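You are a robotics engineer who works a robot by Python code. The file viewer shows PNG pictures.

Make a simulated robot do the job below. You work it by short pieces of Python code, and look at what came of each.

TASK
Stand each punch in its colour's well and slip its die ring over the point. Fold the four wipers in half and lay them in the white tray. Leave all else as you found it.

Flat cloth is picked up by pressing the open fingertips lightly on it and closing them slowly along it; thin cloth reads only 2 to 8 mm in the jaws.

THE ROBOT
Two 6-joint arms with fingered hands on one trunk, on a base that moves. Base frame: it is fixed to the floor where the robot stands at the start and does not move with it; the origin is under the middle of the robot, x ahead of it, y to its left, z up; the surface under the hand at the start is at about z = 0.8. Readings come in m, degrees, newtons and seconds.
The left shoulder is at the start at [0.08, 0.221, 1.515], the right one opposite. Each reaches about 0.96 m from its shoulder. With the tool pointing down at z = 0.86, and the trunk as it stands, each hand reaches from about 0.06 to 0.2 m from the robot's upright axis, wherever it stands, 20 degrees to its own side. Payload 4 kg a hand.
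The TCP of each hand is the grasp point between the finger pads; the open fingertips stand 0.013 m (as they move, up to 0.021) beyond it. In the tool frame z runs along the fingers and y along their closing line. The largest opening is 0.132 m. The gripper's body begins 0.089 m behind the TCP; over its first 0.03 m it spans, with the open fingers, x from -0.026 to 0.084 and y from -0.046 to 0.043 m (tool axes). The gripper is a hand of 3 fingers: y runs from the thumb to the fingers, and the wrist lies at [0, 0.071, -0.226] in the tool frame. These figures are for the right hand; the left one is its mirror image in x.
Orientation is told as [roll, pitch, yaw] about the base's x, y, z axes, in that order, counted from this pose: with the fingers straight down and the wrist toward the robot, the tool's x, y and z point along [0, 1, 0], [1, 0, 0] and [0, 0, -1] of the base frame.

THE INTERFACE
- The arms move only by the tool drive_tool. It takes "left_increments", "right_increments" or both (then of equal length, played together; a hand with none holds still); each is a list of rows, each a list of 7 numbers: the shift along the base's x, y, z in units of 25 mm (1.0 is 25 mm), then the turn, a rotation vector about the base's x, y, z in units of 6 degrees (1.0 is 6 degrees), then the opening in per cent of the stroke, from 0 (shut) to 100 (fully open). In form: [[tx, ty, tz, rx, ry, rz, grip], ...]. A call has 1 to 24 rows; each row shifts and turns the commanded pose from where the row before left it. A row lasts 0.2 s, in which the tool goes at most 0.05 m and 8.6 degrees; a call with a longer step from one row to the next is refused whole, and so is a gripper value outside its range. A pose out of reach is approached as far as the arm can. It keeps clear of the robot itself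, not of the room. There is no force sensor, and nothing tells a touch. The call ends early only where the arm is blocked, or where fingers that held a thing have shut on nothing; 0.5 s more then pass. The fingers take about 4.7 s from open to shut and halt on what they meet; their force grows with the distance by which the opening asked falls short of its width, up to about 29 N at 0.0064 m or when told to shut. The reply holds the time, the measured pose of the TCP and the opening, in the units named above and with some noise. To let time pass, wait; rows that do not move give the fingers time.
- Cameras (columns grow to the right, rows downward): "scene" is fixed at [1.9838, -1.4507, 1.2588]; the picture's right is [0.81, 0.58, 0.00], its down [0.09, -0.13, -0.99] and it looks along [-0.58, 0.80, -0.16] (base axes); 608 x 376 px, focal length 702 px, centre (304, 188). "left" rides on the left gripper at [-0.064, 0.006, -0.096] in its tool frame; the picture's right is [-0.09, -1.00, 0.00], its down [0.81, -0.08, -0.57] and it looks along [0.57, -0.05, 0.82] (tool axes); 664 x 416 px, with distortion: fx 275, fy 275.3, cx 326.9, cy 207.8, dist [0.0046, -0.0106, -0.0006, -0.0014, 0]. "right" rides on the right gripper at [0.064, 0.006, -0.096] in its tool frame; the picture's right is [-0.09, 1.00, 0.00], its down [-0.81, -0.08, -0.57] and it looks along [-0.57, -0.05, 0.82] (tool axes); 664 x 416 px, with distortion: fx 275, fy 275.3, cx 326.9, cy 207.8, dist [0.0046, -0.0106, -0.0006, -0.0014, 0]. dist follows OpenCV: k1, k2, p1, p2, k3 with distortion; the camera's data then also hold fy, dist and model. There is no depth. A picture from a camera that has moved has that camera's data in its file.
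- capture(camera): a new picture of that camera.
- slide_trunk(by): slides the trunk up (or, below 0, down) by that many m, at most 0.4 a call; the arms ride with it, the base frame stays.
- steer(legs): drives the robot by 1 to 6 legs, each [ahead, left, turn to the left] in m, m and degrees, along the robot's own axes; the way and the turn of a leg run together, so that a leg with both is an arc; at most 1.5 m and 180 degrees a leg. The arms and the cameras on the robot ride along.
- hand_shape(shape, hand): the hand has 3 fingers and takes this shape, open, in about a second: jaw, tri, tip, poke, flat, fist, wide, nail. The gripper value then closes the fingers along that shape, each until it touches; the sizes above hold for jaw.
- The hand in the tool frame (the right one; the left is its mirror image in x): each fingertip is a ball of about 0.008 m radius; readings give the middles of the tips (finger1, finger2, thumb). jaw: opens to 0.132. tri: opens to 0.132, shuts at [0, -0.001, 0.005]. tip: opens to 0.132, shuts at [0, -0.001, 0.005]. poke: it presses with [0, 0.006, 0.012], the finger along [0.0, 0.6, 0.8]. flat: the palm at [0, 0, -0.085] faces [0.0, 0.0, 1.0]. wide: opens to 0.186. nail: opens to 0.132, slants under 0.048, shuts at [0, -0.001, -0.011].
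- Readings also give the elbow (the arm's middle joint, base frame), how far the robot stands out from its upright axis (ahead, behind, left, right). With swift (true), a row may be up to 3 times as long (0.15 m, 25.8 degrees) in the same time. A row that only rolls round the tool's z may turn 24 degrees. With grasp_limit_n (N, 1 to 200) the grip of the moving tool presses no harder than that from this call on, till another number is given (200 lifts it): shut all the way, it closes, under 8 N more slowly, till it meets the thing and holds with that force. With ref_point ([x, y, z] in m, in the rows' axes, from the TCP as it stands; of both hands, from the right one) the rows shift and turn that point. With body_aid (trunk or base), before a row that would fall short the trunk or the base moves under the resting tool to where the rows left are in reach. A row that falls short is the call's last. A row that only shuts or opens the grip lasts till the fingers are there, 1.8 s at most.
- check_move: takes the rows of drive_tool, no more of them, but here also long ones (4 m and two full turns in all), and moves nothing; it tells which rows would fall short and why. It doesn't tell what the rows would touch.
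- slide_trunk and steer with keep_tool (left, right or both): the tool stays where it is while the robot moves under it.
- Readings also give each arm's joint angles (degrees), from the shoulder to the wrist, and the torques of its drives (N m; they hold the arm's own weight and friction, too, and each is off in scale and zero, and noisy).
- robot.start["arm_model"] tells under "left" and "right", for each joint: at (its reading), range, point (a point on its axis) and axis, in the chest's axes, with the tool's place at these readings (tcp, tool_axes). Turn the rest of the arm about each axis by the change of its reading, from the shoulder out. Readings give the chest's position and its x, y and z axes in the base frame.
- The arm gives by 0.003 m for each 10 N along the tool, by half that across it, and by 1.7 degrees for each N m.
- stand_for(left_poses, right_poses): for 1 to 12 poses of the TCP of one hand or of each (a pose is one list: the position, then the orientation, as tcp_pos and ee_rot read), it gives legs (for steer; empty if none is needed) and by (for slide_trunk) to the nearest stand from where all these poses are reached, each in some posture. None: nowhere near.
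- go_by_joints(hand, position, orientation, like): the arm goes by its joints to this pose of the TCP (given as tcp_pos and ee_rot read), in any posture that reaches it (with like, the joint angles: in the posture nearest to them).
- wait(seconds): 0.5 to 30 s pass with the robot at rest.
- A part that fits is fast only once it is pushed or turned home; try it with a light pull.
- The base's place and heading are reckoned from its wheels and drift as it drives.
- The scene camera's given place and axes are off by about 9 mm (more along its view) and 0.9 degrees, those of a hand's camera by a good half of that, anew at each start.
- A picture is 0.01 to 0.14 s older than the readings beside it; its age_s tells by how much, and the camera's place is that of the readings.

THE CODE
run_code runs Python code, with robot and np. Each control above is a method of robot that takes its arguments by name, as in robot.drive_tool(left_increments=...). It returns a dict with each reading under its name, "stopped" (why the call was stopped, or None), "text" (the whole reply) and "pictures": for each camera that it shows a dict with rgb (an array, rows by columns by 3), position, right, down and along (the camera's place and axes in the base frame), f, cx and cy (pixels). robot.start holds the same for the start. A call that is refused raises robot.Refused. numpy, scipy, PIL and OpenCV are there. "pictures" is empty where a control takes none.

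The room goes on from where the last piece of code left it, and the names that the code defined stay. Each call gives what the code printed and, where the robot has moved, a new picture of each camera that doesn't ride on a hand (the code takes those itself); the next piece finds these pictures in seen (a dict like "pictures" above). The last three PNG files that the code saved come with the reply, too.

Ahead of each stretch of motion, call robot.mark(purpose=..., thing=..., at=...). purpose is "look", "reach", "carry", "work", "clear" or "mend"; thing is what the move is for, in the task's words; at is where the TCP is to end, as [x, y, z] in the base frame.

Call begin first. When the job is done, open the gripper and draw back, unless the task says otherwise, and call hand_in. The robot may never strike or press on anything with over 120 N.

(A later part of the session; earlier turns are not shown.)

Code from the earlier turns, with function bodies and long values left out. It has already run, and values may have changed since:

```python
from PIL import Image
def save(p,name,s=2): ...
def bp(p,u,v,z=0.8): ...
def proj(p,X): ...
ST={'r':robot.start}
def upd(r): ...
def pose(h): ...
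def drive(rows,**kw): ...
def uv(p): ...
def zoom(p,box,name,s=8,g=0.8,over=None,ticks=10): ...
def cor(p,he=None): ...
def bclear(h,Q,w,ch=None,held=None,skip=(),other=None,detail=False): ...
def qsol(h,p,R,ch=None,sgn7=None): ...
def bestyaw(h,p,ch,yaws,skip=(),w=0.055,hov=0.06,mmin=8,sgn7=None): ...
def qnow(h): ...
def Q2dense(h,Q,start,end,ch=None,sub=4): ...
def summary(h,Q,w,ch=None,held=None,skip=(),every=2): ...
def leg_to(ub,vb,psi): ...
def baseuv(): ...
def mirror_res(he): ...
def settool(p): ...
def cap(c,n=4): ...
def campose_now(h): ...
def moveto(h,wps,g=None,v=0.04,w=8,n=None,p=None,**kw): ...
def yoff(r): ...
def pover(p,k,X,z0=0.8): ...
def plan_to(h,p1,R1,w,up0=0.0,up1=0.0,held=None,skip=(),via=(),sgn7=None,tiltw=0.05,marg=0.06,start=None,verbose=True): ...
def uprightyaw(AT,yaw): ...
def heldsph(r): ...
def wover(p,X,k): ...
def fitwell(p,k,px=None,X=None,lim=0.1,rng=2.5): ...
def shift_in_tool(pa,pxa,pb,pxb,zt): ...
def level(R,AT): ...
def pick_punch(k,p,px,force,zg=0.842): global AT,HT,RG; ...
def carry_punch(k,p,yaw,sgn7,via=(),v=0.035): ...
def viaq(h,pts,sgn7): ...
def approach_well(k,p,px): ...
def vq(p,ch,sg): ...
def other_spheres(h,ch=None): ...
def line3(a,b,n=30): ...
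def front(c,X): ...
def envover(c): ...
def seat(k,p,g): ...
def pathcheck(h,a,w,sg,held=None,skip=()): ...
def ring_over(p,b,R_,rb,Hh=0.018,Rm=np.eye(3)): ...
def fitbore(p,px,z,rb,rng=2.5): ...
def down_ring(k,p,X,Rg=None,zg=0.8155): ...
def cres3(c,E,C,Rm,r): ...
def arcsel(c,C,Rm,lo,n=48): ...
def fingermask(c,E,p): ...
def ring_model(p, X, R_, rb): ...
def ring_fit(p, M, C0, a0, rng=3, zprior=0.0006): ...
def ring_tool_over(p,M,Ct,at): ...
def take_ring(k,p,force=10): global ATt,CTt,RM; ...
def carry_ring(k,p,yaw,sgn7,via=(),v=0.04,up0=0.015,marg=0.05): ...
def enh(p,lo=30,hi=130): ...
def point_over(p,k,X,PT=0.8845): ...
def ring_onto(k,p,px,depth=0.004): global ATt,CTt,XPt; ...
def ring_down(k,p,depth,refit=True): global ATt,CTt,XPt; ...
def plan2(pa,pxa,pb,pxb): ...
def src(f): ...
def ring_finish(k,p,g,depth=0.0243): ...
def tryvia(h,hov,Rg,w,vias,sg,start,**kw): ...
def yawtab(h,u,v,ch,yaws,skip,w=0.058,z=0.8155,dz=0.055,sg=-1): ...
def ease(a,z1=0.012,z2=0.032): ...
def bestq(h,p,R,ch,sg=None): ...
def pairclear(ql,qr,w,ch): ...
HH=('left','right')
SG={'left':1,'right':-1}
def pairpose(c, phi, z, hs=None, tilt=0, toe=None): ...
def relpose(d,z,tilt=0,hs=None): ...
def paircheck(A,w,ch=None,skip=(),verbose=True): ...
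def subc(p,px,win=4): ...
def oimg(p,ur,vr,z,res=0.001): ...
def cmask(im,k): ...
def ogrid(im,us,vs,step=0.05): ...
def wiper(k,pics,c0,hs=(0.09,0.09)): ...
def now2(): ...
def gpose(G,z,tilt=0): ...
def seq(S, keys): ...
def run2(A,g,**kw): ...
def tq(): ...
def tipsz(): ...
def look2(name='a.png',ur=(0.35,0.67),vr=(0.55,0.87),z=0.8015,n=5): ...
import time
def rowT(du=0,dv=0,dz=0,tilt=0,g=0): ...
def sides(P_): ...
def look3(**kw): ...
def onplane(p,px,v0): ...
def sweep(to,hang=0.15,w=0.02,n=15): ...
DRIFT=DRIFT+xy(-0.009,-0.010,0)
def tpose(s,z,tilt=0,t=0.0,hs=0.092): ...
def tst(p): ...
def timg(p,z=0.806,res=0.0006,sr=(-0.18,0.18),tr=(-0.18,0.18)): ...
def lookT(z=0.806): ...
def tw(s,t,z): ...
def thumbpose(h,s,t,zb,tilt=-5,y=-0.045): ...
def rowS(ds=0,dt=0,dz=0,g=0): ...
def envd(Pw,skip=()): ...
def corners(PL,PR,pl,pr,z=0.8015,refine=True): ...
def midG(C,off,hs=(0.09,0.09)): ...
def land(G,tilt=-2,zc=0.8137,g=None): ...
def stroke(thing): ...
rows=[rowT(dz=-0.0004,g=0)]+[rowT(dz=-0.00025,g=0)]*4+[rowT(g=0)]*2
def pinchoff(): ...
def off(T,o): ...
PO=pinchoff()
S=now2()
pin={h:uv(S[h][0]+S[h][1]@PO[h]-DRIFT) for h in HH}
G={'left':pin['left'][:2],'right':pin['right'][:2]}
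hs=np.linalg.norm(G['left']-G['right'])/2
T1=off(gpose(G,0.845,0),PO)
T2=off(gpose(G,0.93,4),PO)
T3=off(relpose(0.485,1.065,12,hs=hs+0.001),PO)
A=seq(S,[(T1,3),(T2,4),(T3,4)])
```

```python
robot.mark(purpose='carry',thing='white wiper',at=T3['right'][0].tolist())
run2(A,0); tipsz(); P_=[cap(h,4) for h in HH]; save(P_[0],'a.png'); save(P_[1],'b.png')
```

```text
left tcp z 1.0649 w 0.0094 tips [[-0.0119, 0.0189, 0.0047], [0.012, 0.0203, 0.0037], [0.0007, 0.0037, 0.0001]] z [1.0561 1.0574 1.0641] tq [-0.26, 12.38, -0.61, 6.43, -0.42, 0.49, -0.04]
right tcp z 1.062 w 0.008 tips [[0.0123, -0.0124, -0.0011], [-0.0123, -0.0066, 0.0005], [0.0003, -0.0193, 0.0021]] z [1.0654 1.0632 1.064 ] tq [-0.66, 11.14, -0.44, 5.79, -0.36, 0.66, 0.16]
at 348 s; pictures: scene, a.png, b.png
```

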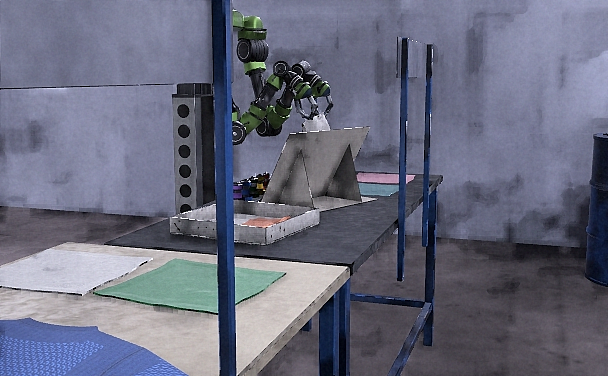

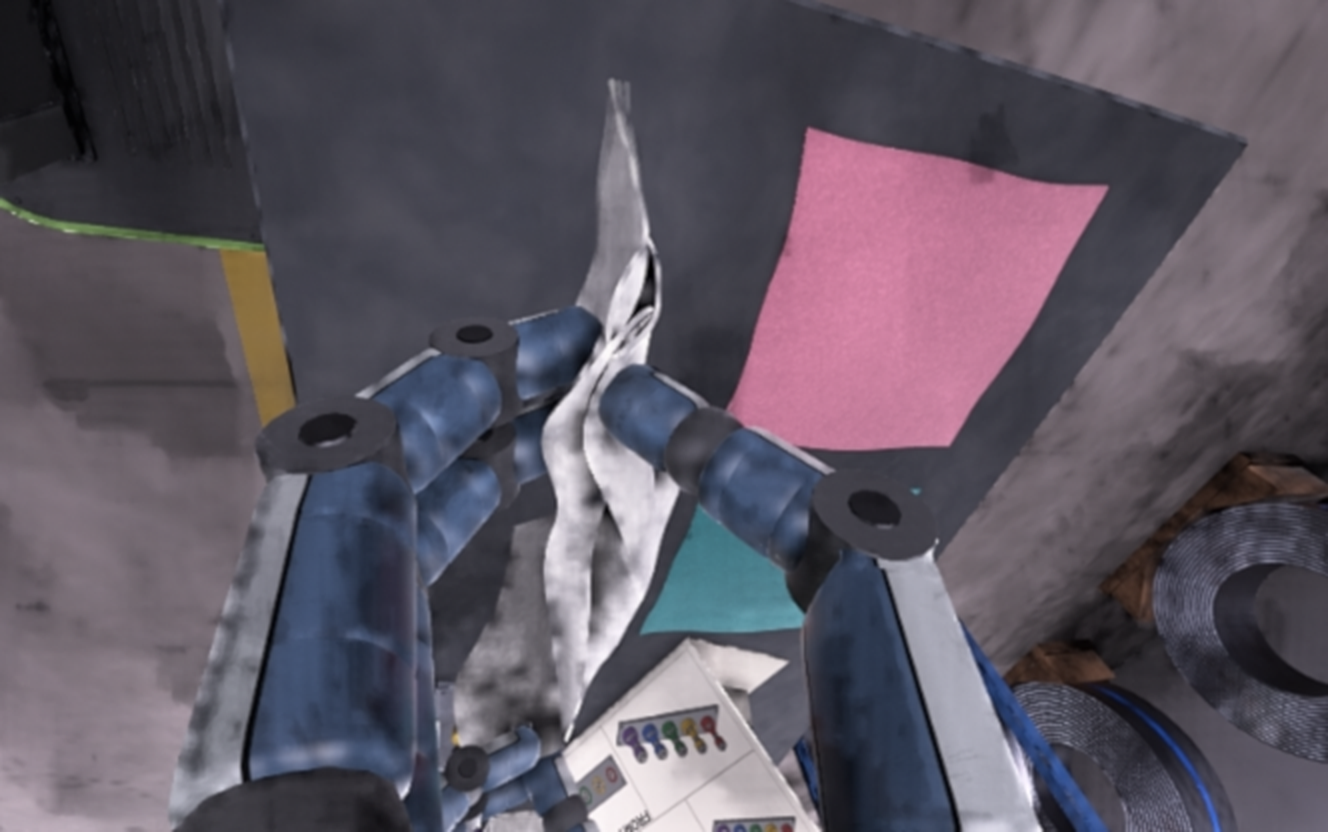

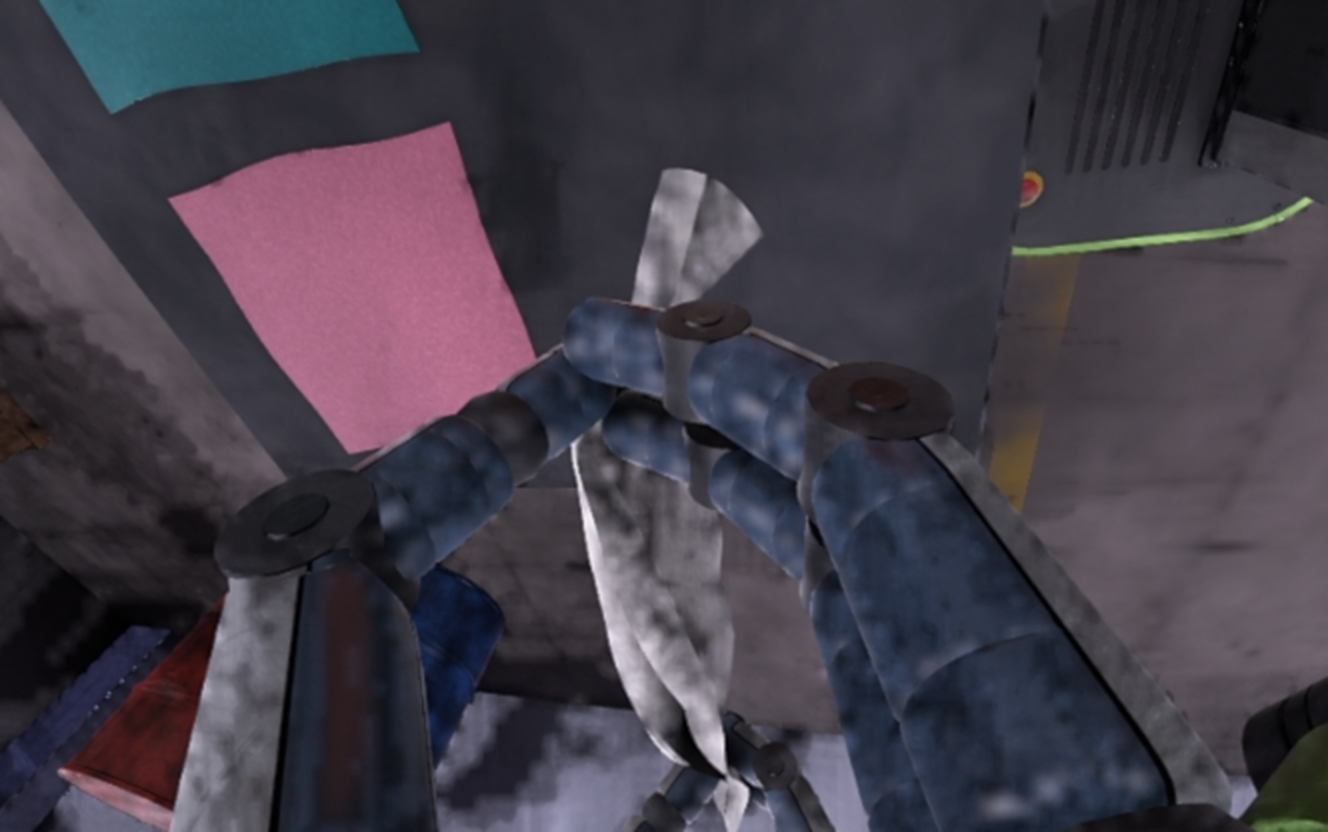

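```python
PW=P_
zoom(P_[1],(290,65,410,165),'a.png',8); zoom(P_[0],(260,25,380,185),'b.png',6)
sc=cap('scene',8); zoom(sc,(280,70,360,140),'c.png',10)
print(sweep((0.067,-0.007,-9)))
print(leg_to(0.067,-0.007,-9), baseuv())
```

```text
[(0.114, 'table', 'cloth'), (0.114, 'table', 'cloth'), (0.114, 'table', 'cloth'), (0.114, 'table', 'cloth'), (0.09, 'p_red', 'cloth'), (0.034, 'p_red', 'cloth'), (0.033, 'p_yellow', 'cloth'), (0.033, 'p_green', 'cloth'), (0.032, 'p_blue', 'cloth'), (0.032, 'p_purple', 'cloth'), (0.043, 'p_purple', 'cloth'), (0.058, 'p_purple', 'cloth'), (0.055, 'board', 'cloth'), (0.059, 'board', 'cloth'), (0.067, 'tray', 'cloth')]
[0.12052693470611951, -1.0355780832917338, -8.3] (array([0.0345, 1.0341]), -0.7)
at 349 s; pictures: a.png, b.png, c.png
```

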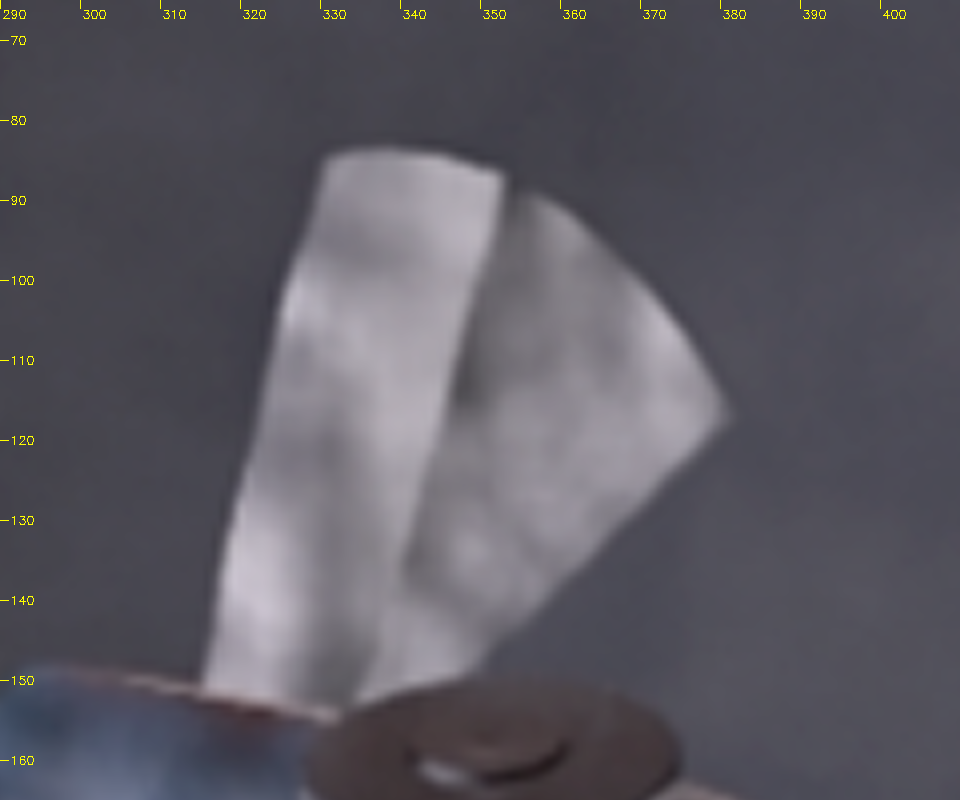

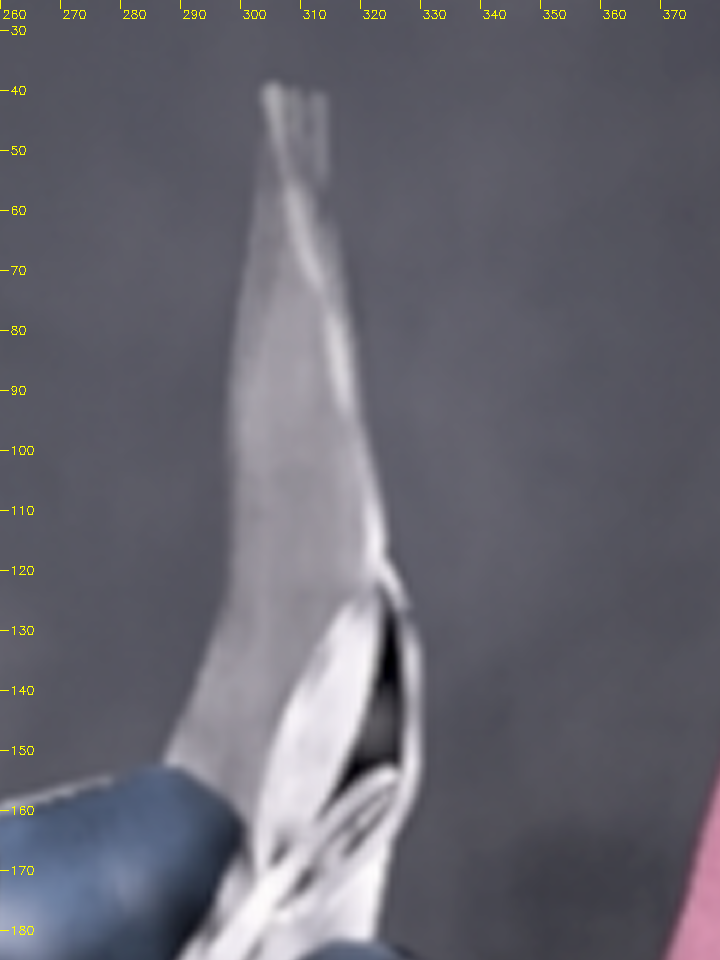

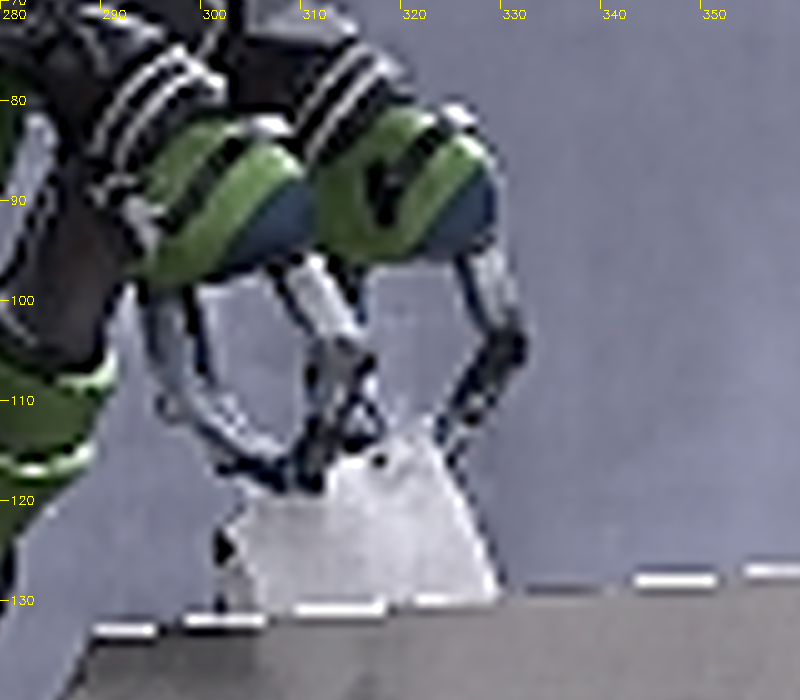

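```python
robot.mark(purpose='carry',thing='white wiper',at=tw(-0.02,-0.09,0.835).tolist())
r=upd(robot.steer(legs=[leg_to(0.067,-0.007,-9)])); print(r['stopped'],baseuv()); tipsz()
P_=lookT(0.849); sc=cap('scene',8); zoom(sc,(150,80,340,260),'d.png',5)
```

```text
None (array([0.0656, 0.007 ]), -9.1)
left tcp z 1.0649 w 0.0094 tips [[-0.0119, 0.0189, 0.0047], [0.012, 0.0203, 0.0037], [0.0007, 0.0037, 0.0001]] z [1.0561 1.0574 1.0641] tq [0.05, 12.12, -0.43, 6.42, -0.25, 0.75, 0.08]
right tcp z 1.0619 w 0.008 tips [[0.0123, -0.0124, -0.0011], [-0.0123, -0.0066, 0.0005], [0.0003, -0.0193, 0.0021]] z [1.0653 1.063  1.0639] tq [-0.62, 10.95, -0.39, 6.13, -0.54, 0.77, 0.15]
[array([-0.109 ,  0.104 ,  1.0646]), array([-0.1311, -0.0787,  1.0621])]
at 357 s; pictures: scene, a.png, b.png, d.png
```

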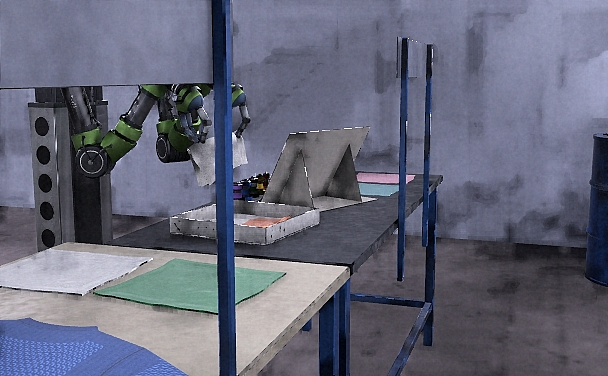

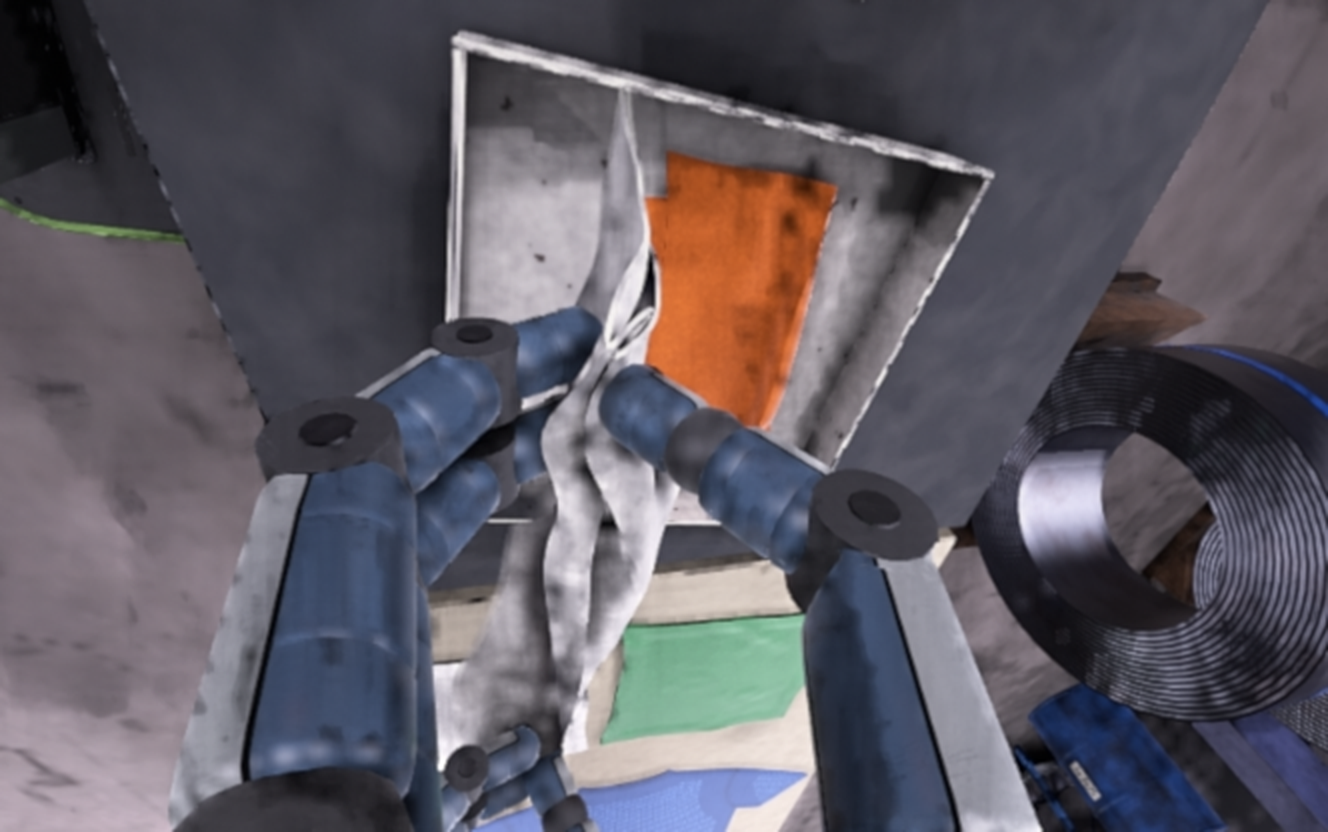

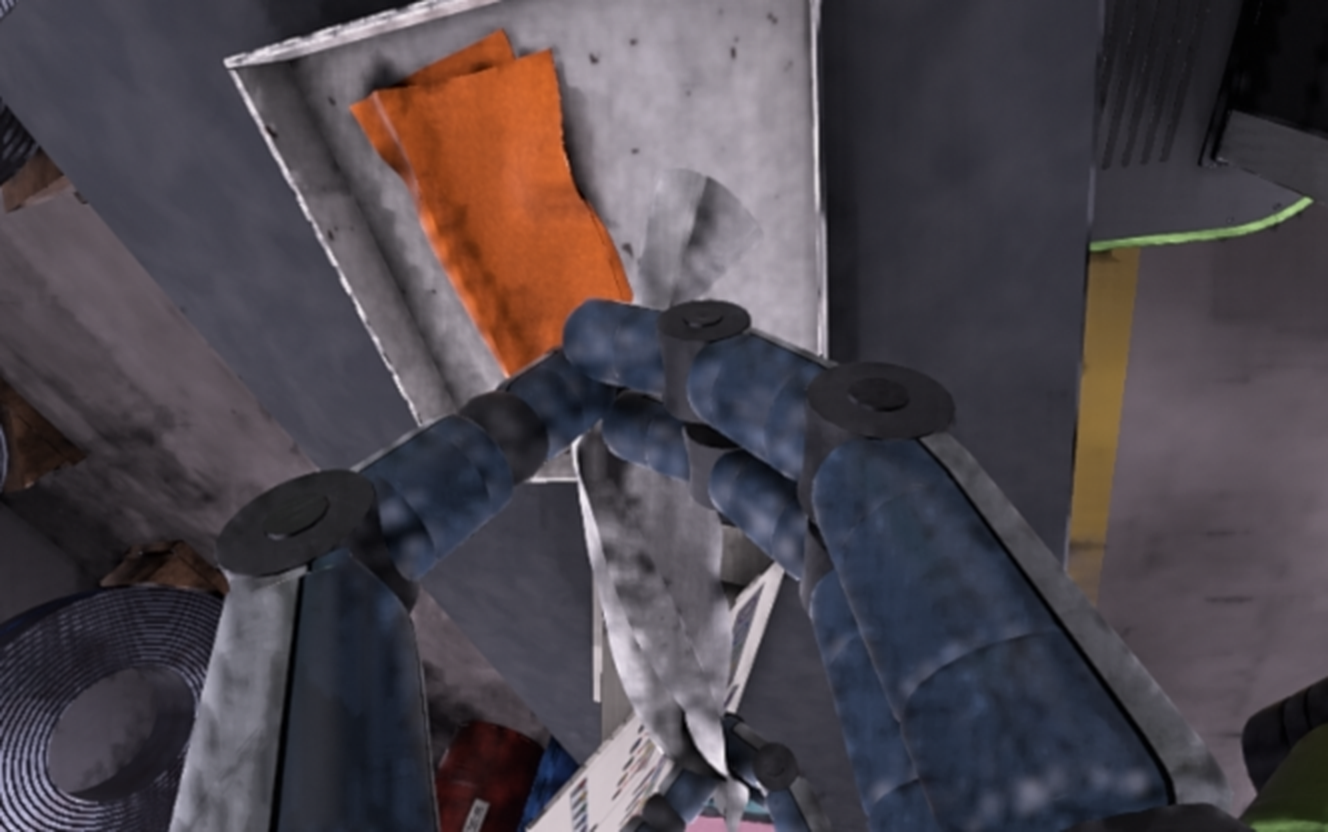

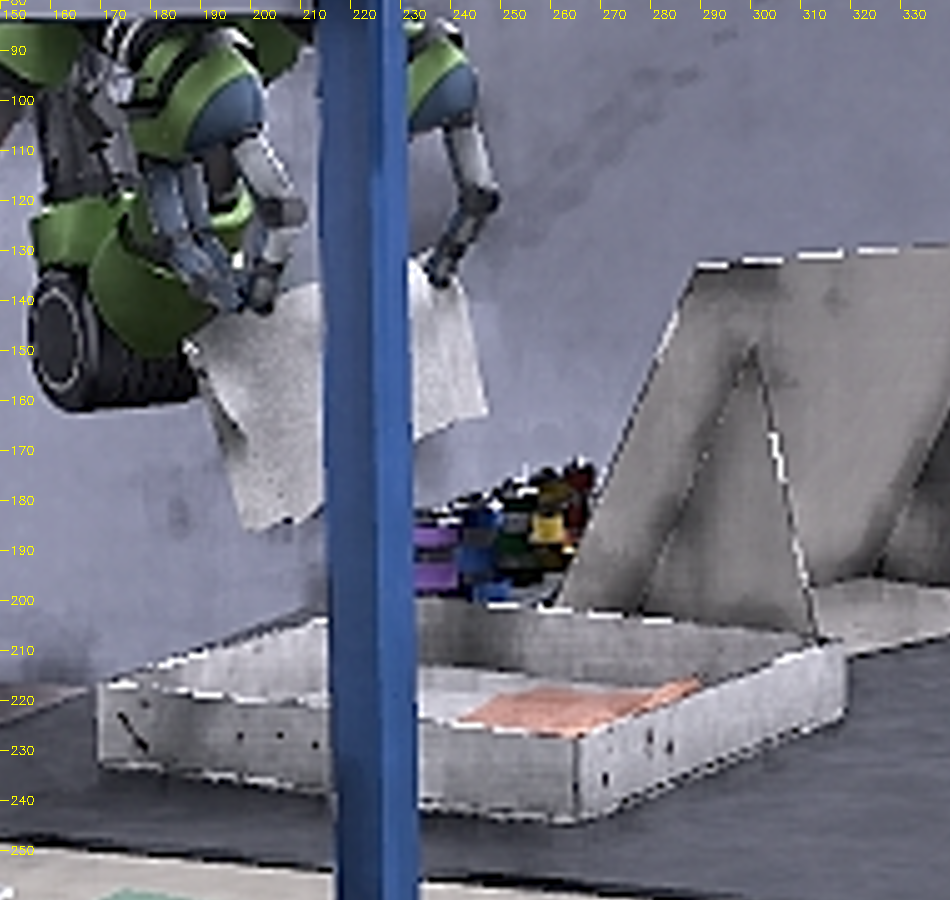

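```python
for p_,px,nm in ((P_[0],(227,17),'NL'),(P_[0],(497,87),'FL'),(P_[1],(112,30.5),'FR')):
    print(nm,tst(bp(cor(p_),*px,0.849)).round(4))
Image.fromarray(np.hstack([ogrid(*timg(p_,0.849)) for p_ in P_])).save('a.png')
Image.fromarray(np.hstack([ogrid(*timg(p_,0.807)) for p_ in P_])).save('b.png')
zoom(sc,(175,120,260,200),'c.png',11)
for h in HH:
    p_,R_=pose(h); print(h,proj(cor(sc),p_+R_@PO[h]))
```

```text
NL [-0.1679  0.1489  0.849 ]
FL [0.1493 0.1451 0.849 ]
FR [ 0.1491 -0.1715  0.849 ]
left [226.8503 140.2478]
right [190.5208 144.5763]
at 357 s; pictures: a.png, b.png, c.png
```

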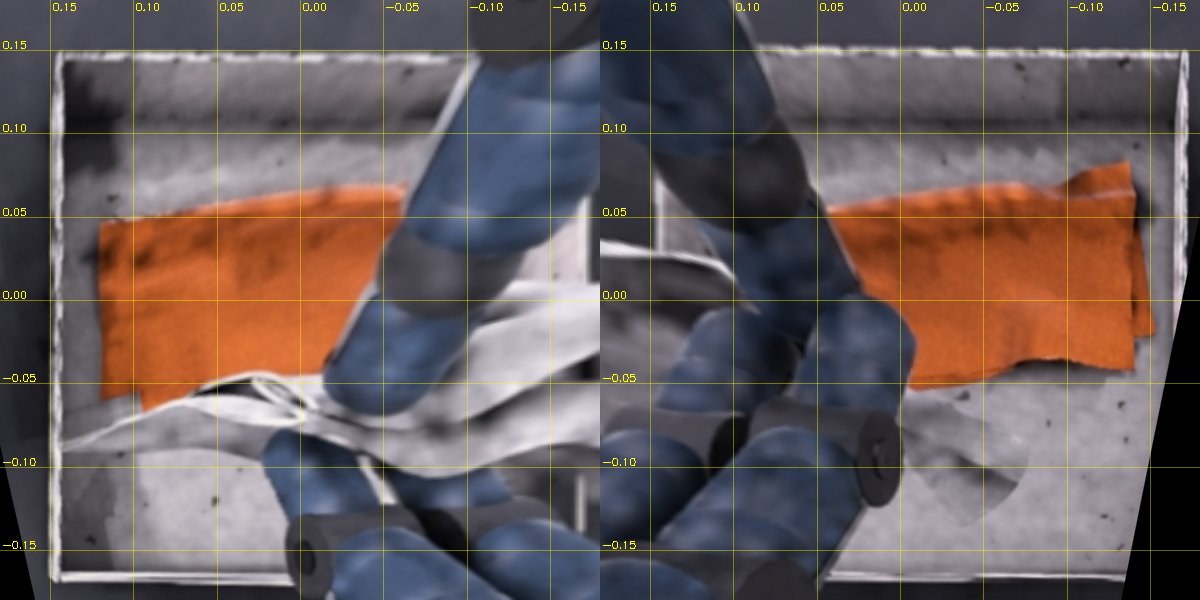

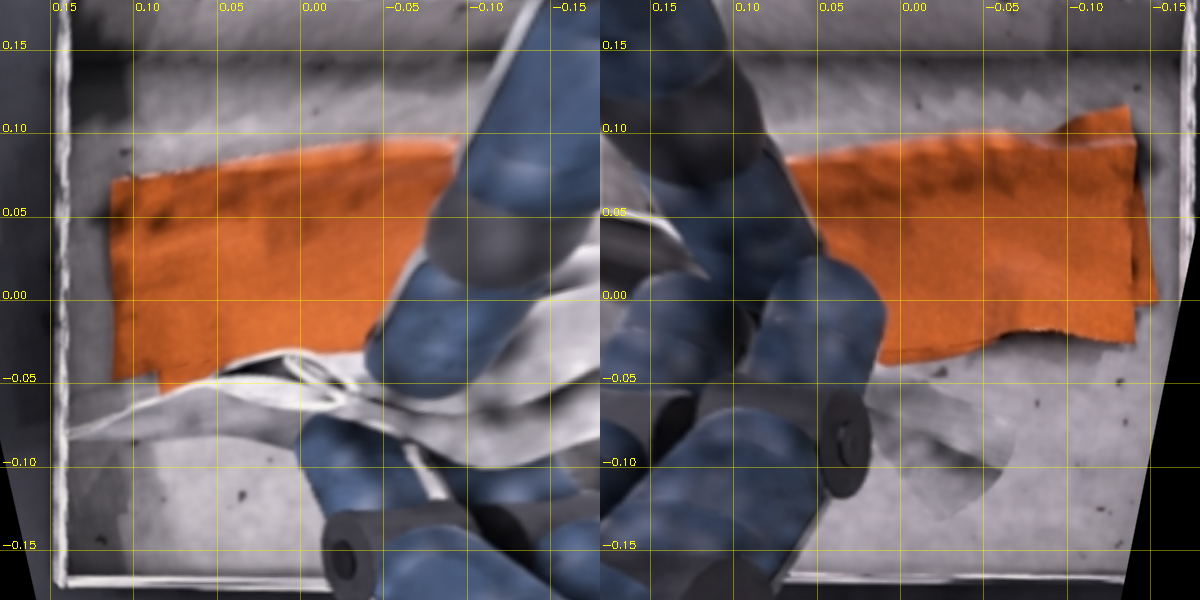

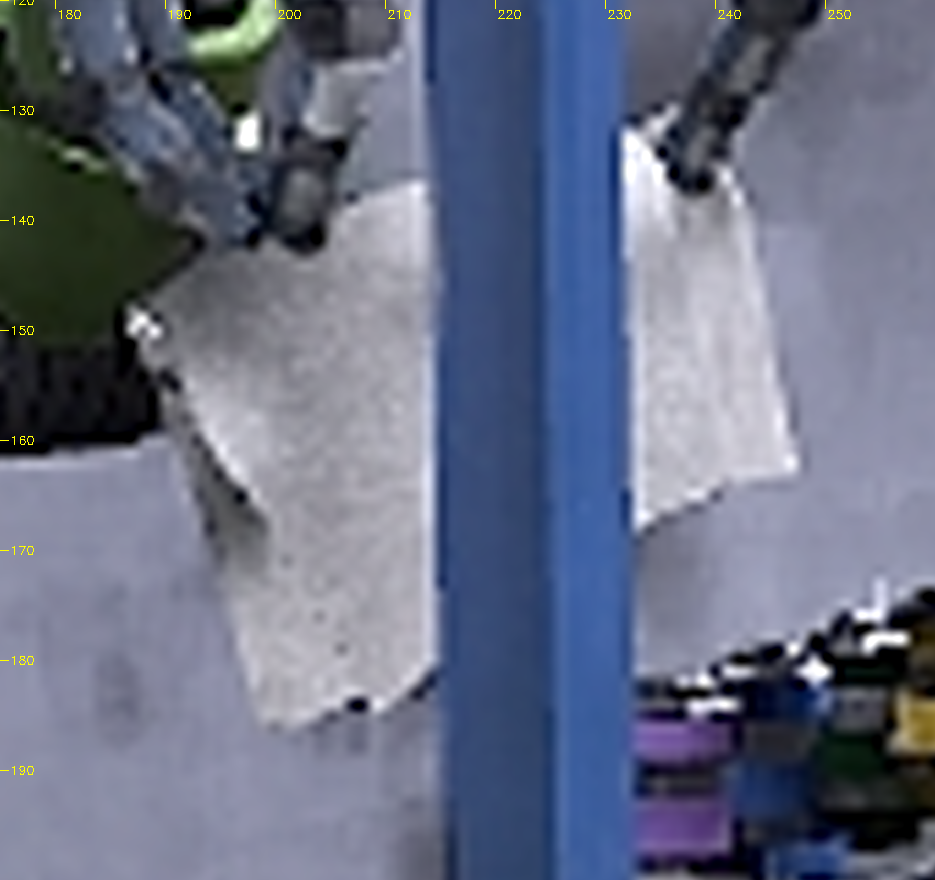

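```python
DRIFT=DRIFT+(tw(-0.009,-0.012,0)-tw(0,0,0)); print(DRIFT)
def lay(sR,zR,sL,zL,tilt,t=0.0,hs=0.089):
    T=tpose(0,0.9,tilt,0,hs); o={}
    for h,s_,z_ in (('left',sL,zL),('right',sR,zR)):
        R_=T[h][1]; o[h]=(tw(s_,t+SG[h]*hs,z_)-R_@PO[h],R_)
    return o
S=now2()
K1=[(lay(-0.195,0.975,-0.195,0.933,0),6)]
K2=[(lay(-0.185,0.945,-0.185,0.905,-3),2),(lay(-0.14,0.915,-0.155,0.885,-14),3),(lay(-0.085,0.875,-0.12,0.865,-27),3),(lay(-0.04,0.845,-0.08,0.845,-35),3),(lay(-0.015,0.832,-0.056,0.834,-35),2)]
A=seq(S,K1+K2); Q,pcs=paircheck(A,0.012); print(pcs)
for h in HH: print(h,[bclear(h,Q[h][i:i+1],0.012,None,detail=True)[0] for i in range(0,len(Q[h]),2)])
```

```text
[-0.013  -0.0217  0.    ]
19 rows {'pair': 0.047, 'left': ((0.007, 'table', 'tip'), 9.9, 7.3), 'right': ((0.019, 'table', 'tip'), 5.9, 8.6)}
[0.051, 0.05, 0.05, 0.05, 0.05, 0.051, 0.052, 0.052, 0.052, 0.051, 0.05, 0.049, 0.048, 0.047, 0.047, 0.047, 0.047, 0.047, 0.047, 0.047]
left [(0.13, 'board', 'fing'), (0.139, 'board', 'knuck'), (0.115, 'tray', 'tip'), (0.072, 'tray', 'tip'), (0.043, 'tray', 'tip'), (0.03, 'tray', 'tip'), (0.02, 'tray', 'tip'), (0.026, 'tray', 'tip'), (0.026, 'table', 'tip'), (0.012, 'table', 'tip')]
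right [(0.18, 'column', 'elbow'), (0.156, 'column', 'elbow'), (0.134, 'column', 'elbow'), (0.116, 'column', 'elbow'), (0.087, 'tray', 'tip'), (0.064, 'tray', 'tip'), (0.049, 'tray', 'tip'), (0.048, 'tray', 'tip'), (0.042, 'table', 'tip'), (0.026, 'table', 'tip')]
at 360 s; pictures: none, as the robot has not moved
```

```python
A=seq(now2(),K1); run2(A,0); tipsz(); P_=lookT(0.849); sc=cap('scene',8); zoom(sc,(140,150,300,250),'d.png',7)
```

```text
left tcp z 0.9338 w 0.0094 tips [[-0.0119, 0.0189, 0.0047], [0.012, 0.0203, 0.0037], [0.0002, 0.0041, -0.001]] z [0.9291 0.9301 0.9348] tq [-0.08, 7.06, -0.53, 8.18, -0.41, 0.44, 0.11]
right tcp z 0.9743 w 0.008 tips [[0.0123, -0.0124, -0.0011], [-0.0118, -0.007, 0.0019], [0.0003, -0.0193, 0.0021]] z [0.9754 0.9724 0.9722] tq [-1.51, 5.52, -0.3, 7.22, -0.55, 0.36, 0.17]
[array([-0.1847,  0.0903,  0.9332]), array([-0.2099, -0.0872,  0.9748])]
at 367 s; pictures: scene, a.png, b.png, d.png
```

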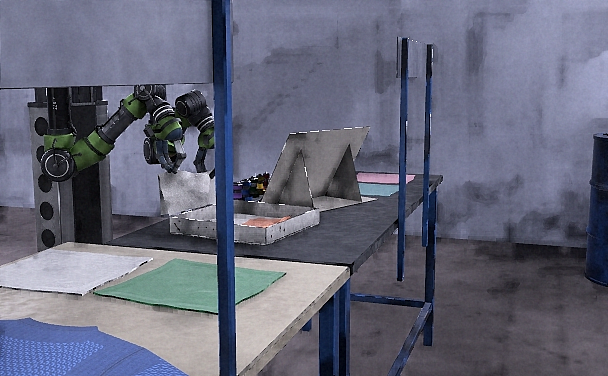

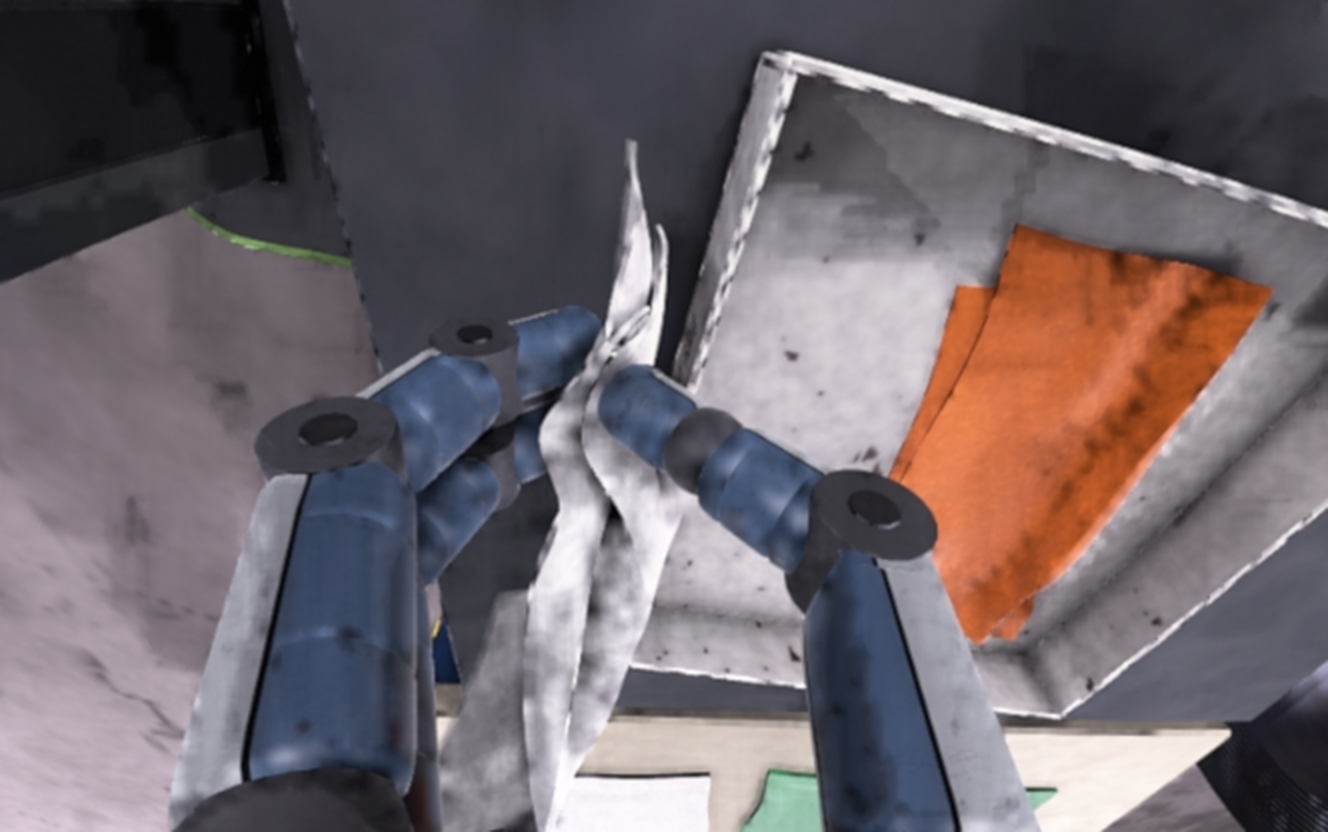

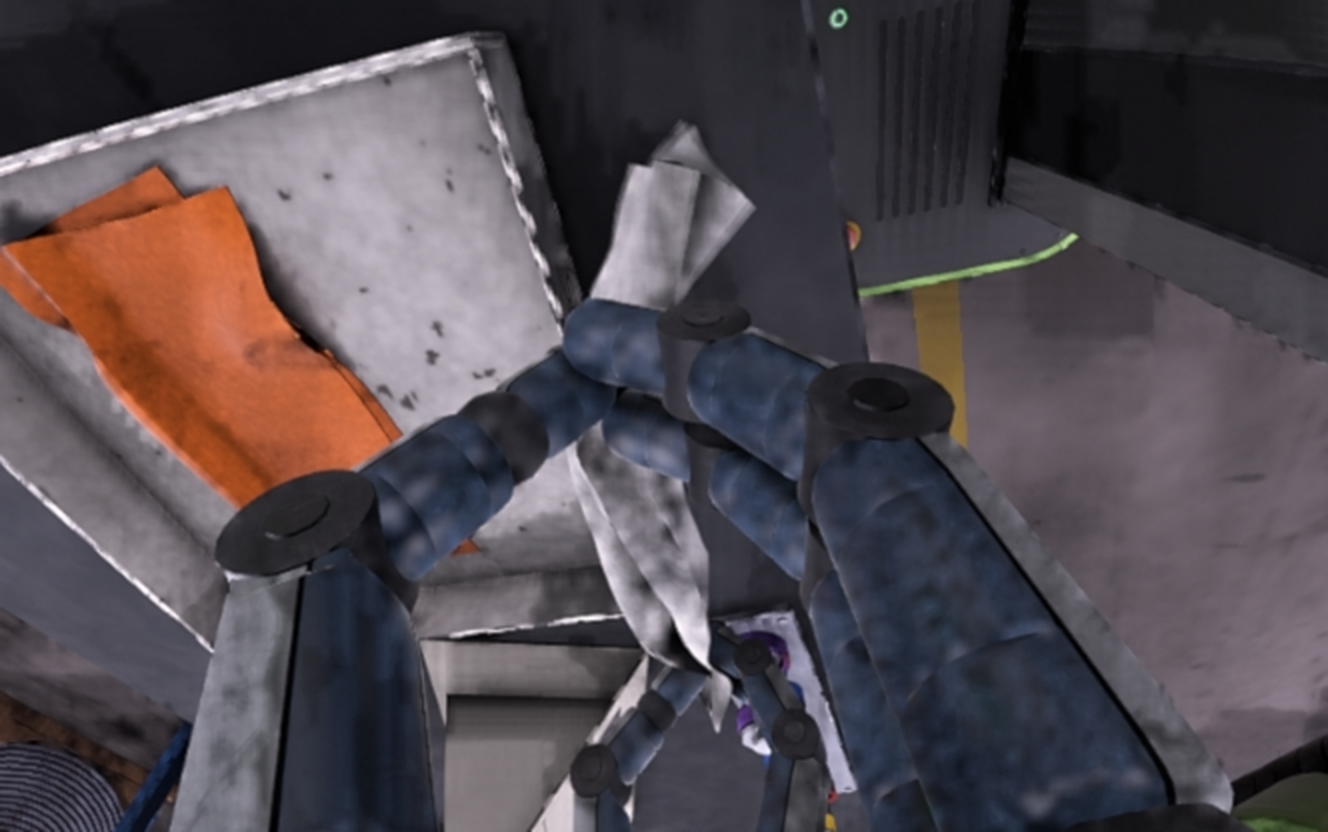

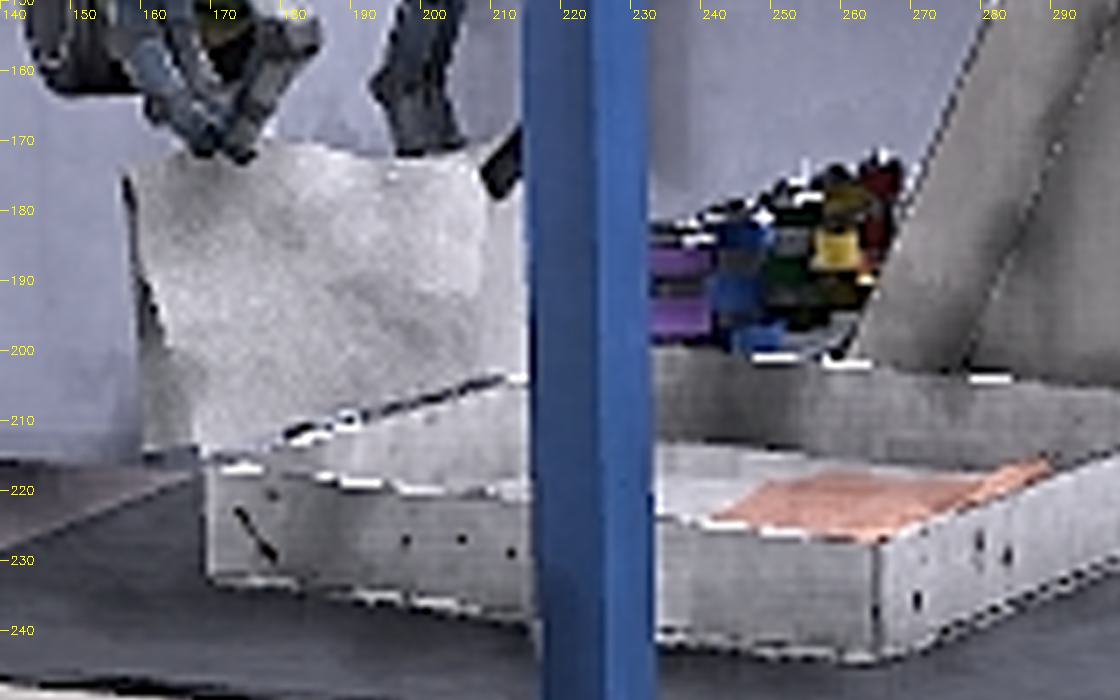

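```python
K2=[(lay(-0.185,0.948,-0.185,0.907,-3),2),(lay(-0.14,0.915,-0.157,0.887,-12),3),(lay(-0.085,0.877,-0.12,0.868,-22),3),(lay(-0.042,0.847,-0.082,0.847,-28),3),(lay(-0.02,0.832,-0.061,0.834,-28),2)]
A=seq(now2(),K2); paircheck(A,0.012)
robot.mark(purpose='carry',thing='white wiper',at=K2[-1][0]['right'][0].tolist())
run2(A,0); tipsz(); P_=lookT(0.808); Image.open('c.png').save('d.png')
```

```text
13 rows {'pair': 0.046, 'left': ((0.009, 'table', 'tip'), 14.4, 5.7), 'right': ((0.019, 'table', 'tip'), 5.9, 7.3)}
left tcp z 0.8298 w 0.009 tips [[-0.0119, 0.0189, 0.0047], [0.012, 0.0203, 0.0037], [0.0002, 0.0041, -0.001]] z [0.835  0.8353 0.8326] tq [0.54, 17.11, -0.52, 8.55, -0.37, -0.06, 0.01]
right tcp z 0.8379 w 0.008 tips [[0.0123, -0.0124, -0.0011], [-0.0118, -0.007, 0.0019], [0.0003, -0.0193, 0.0021]] z [0.8339 0.8322 0.8271] tq [-0.26, 17.49, -0.32, 8.03, -0.46, -0.03, 0.08]
[array([-0.052 ,  0.0904,  0.8293]), array([-0.0324, -0.087 ,  0.8381])]
at 370 s; pictures: scene, a.png, b.png, d.png
```

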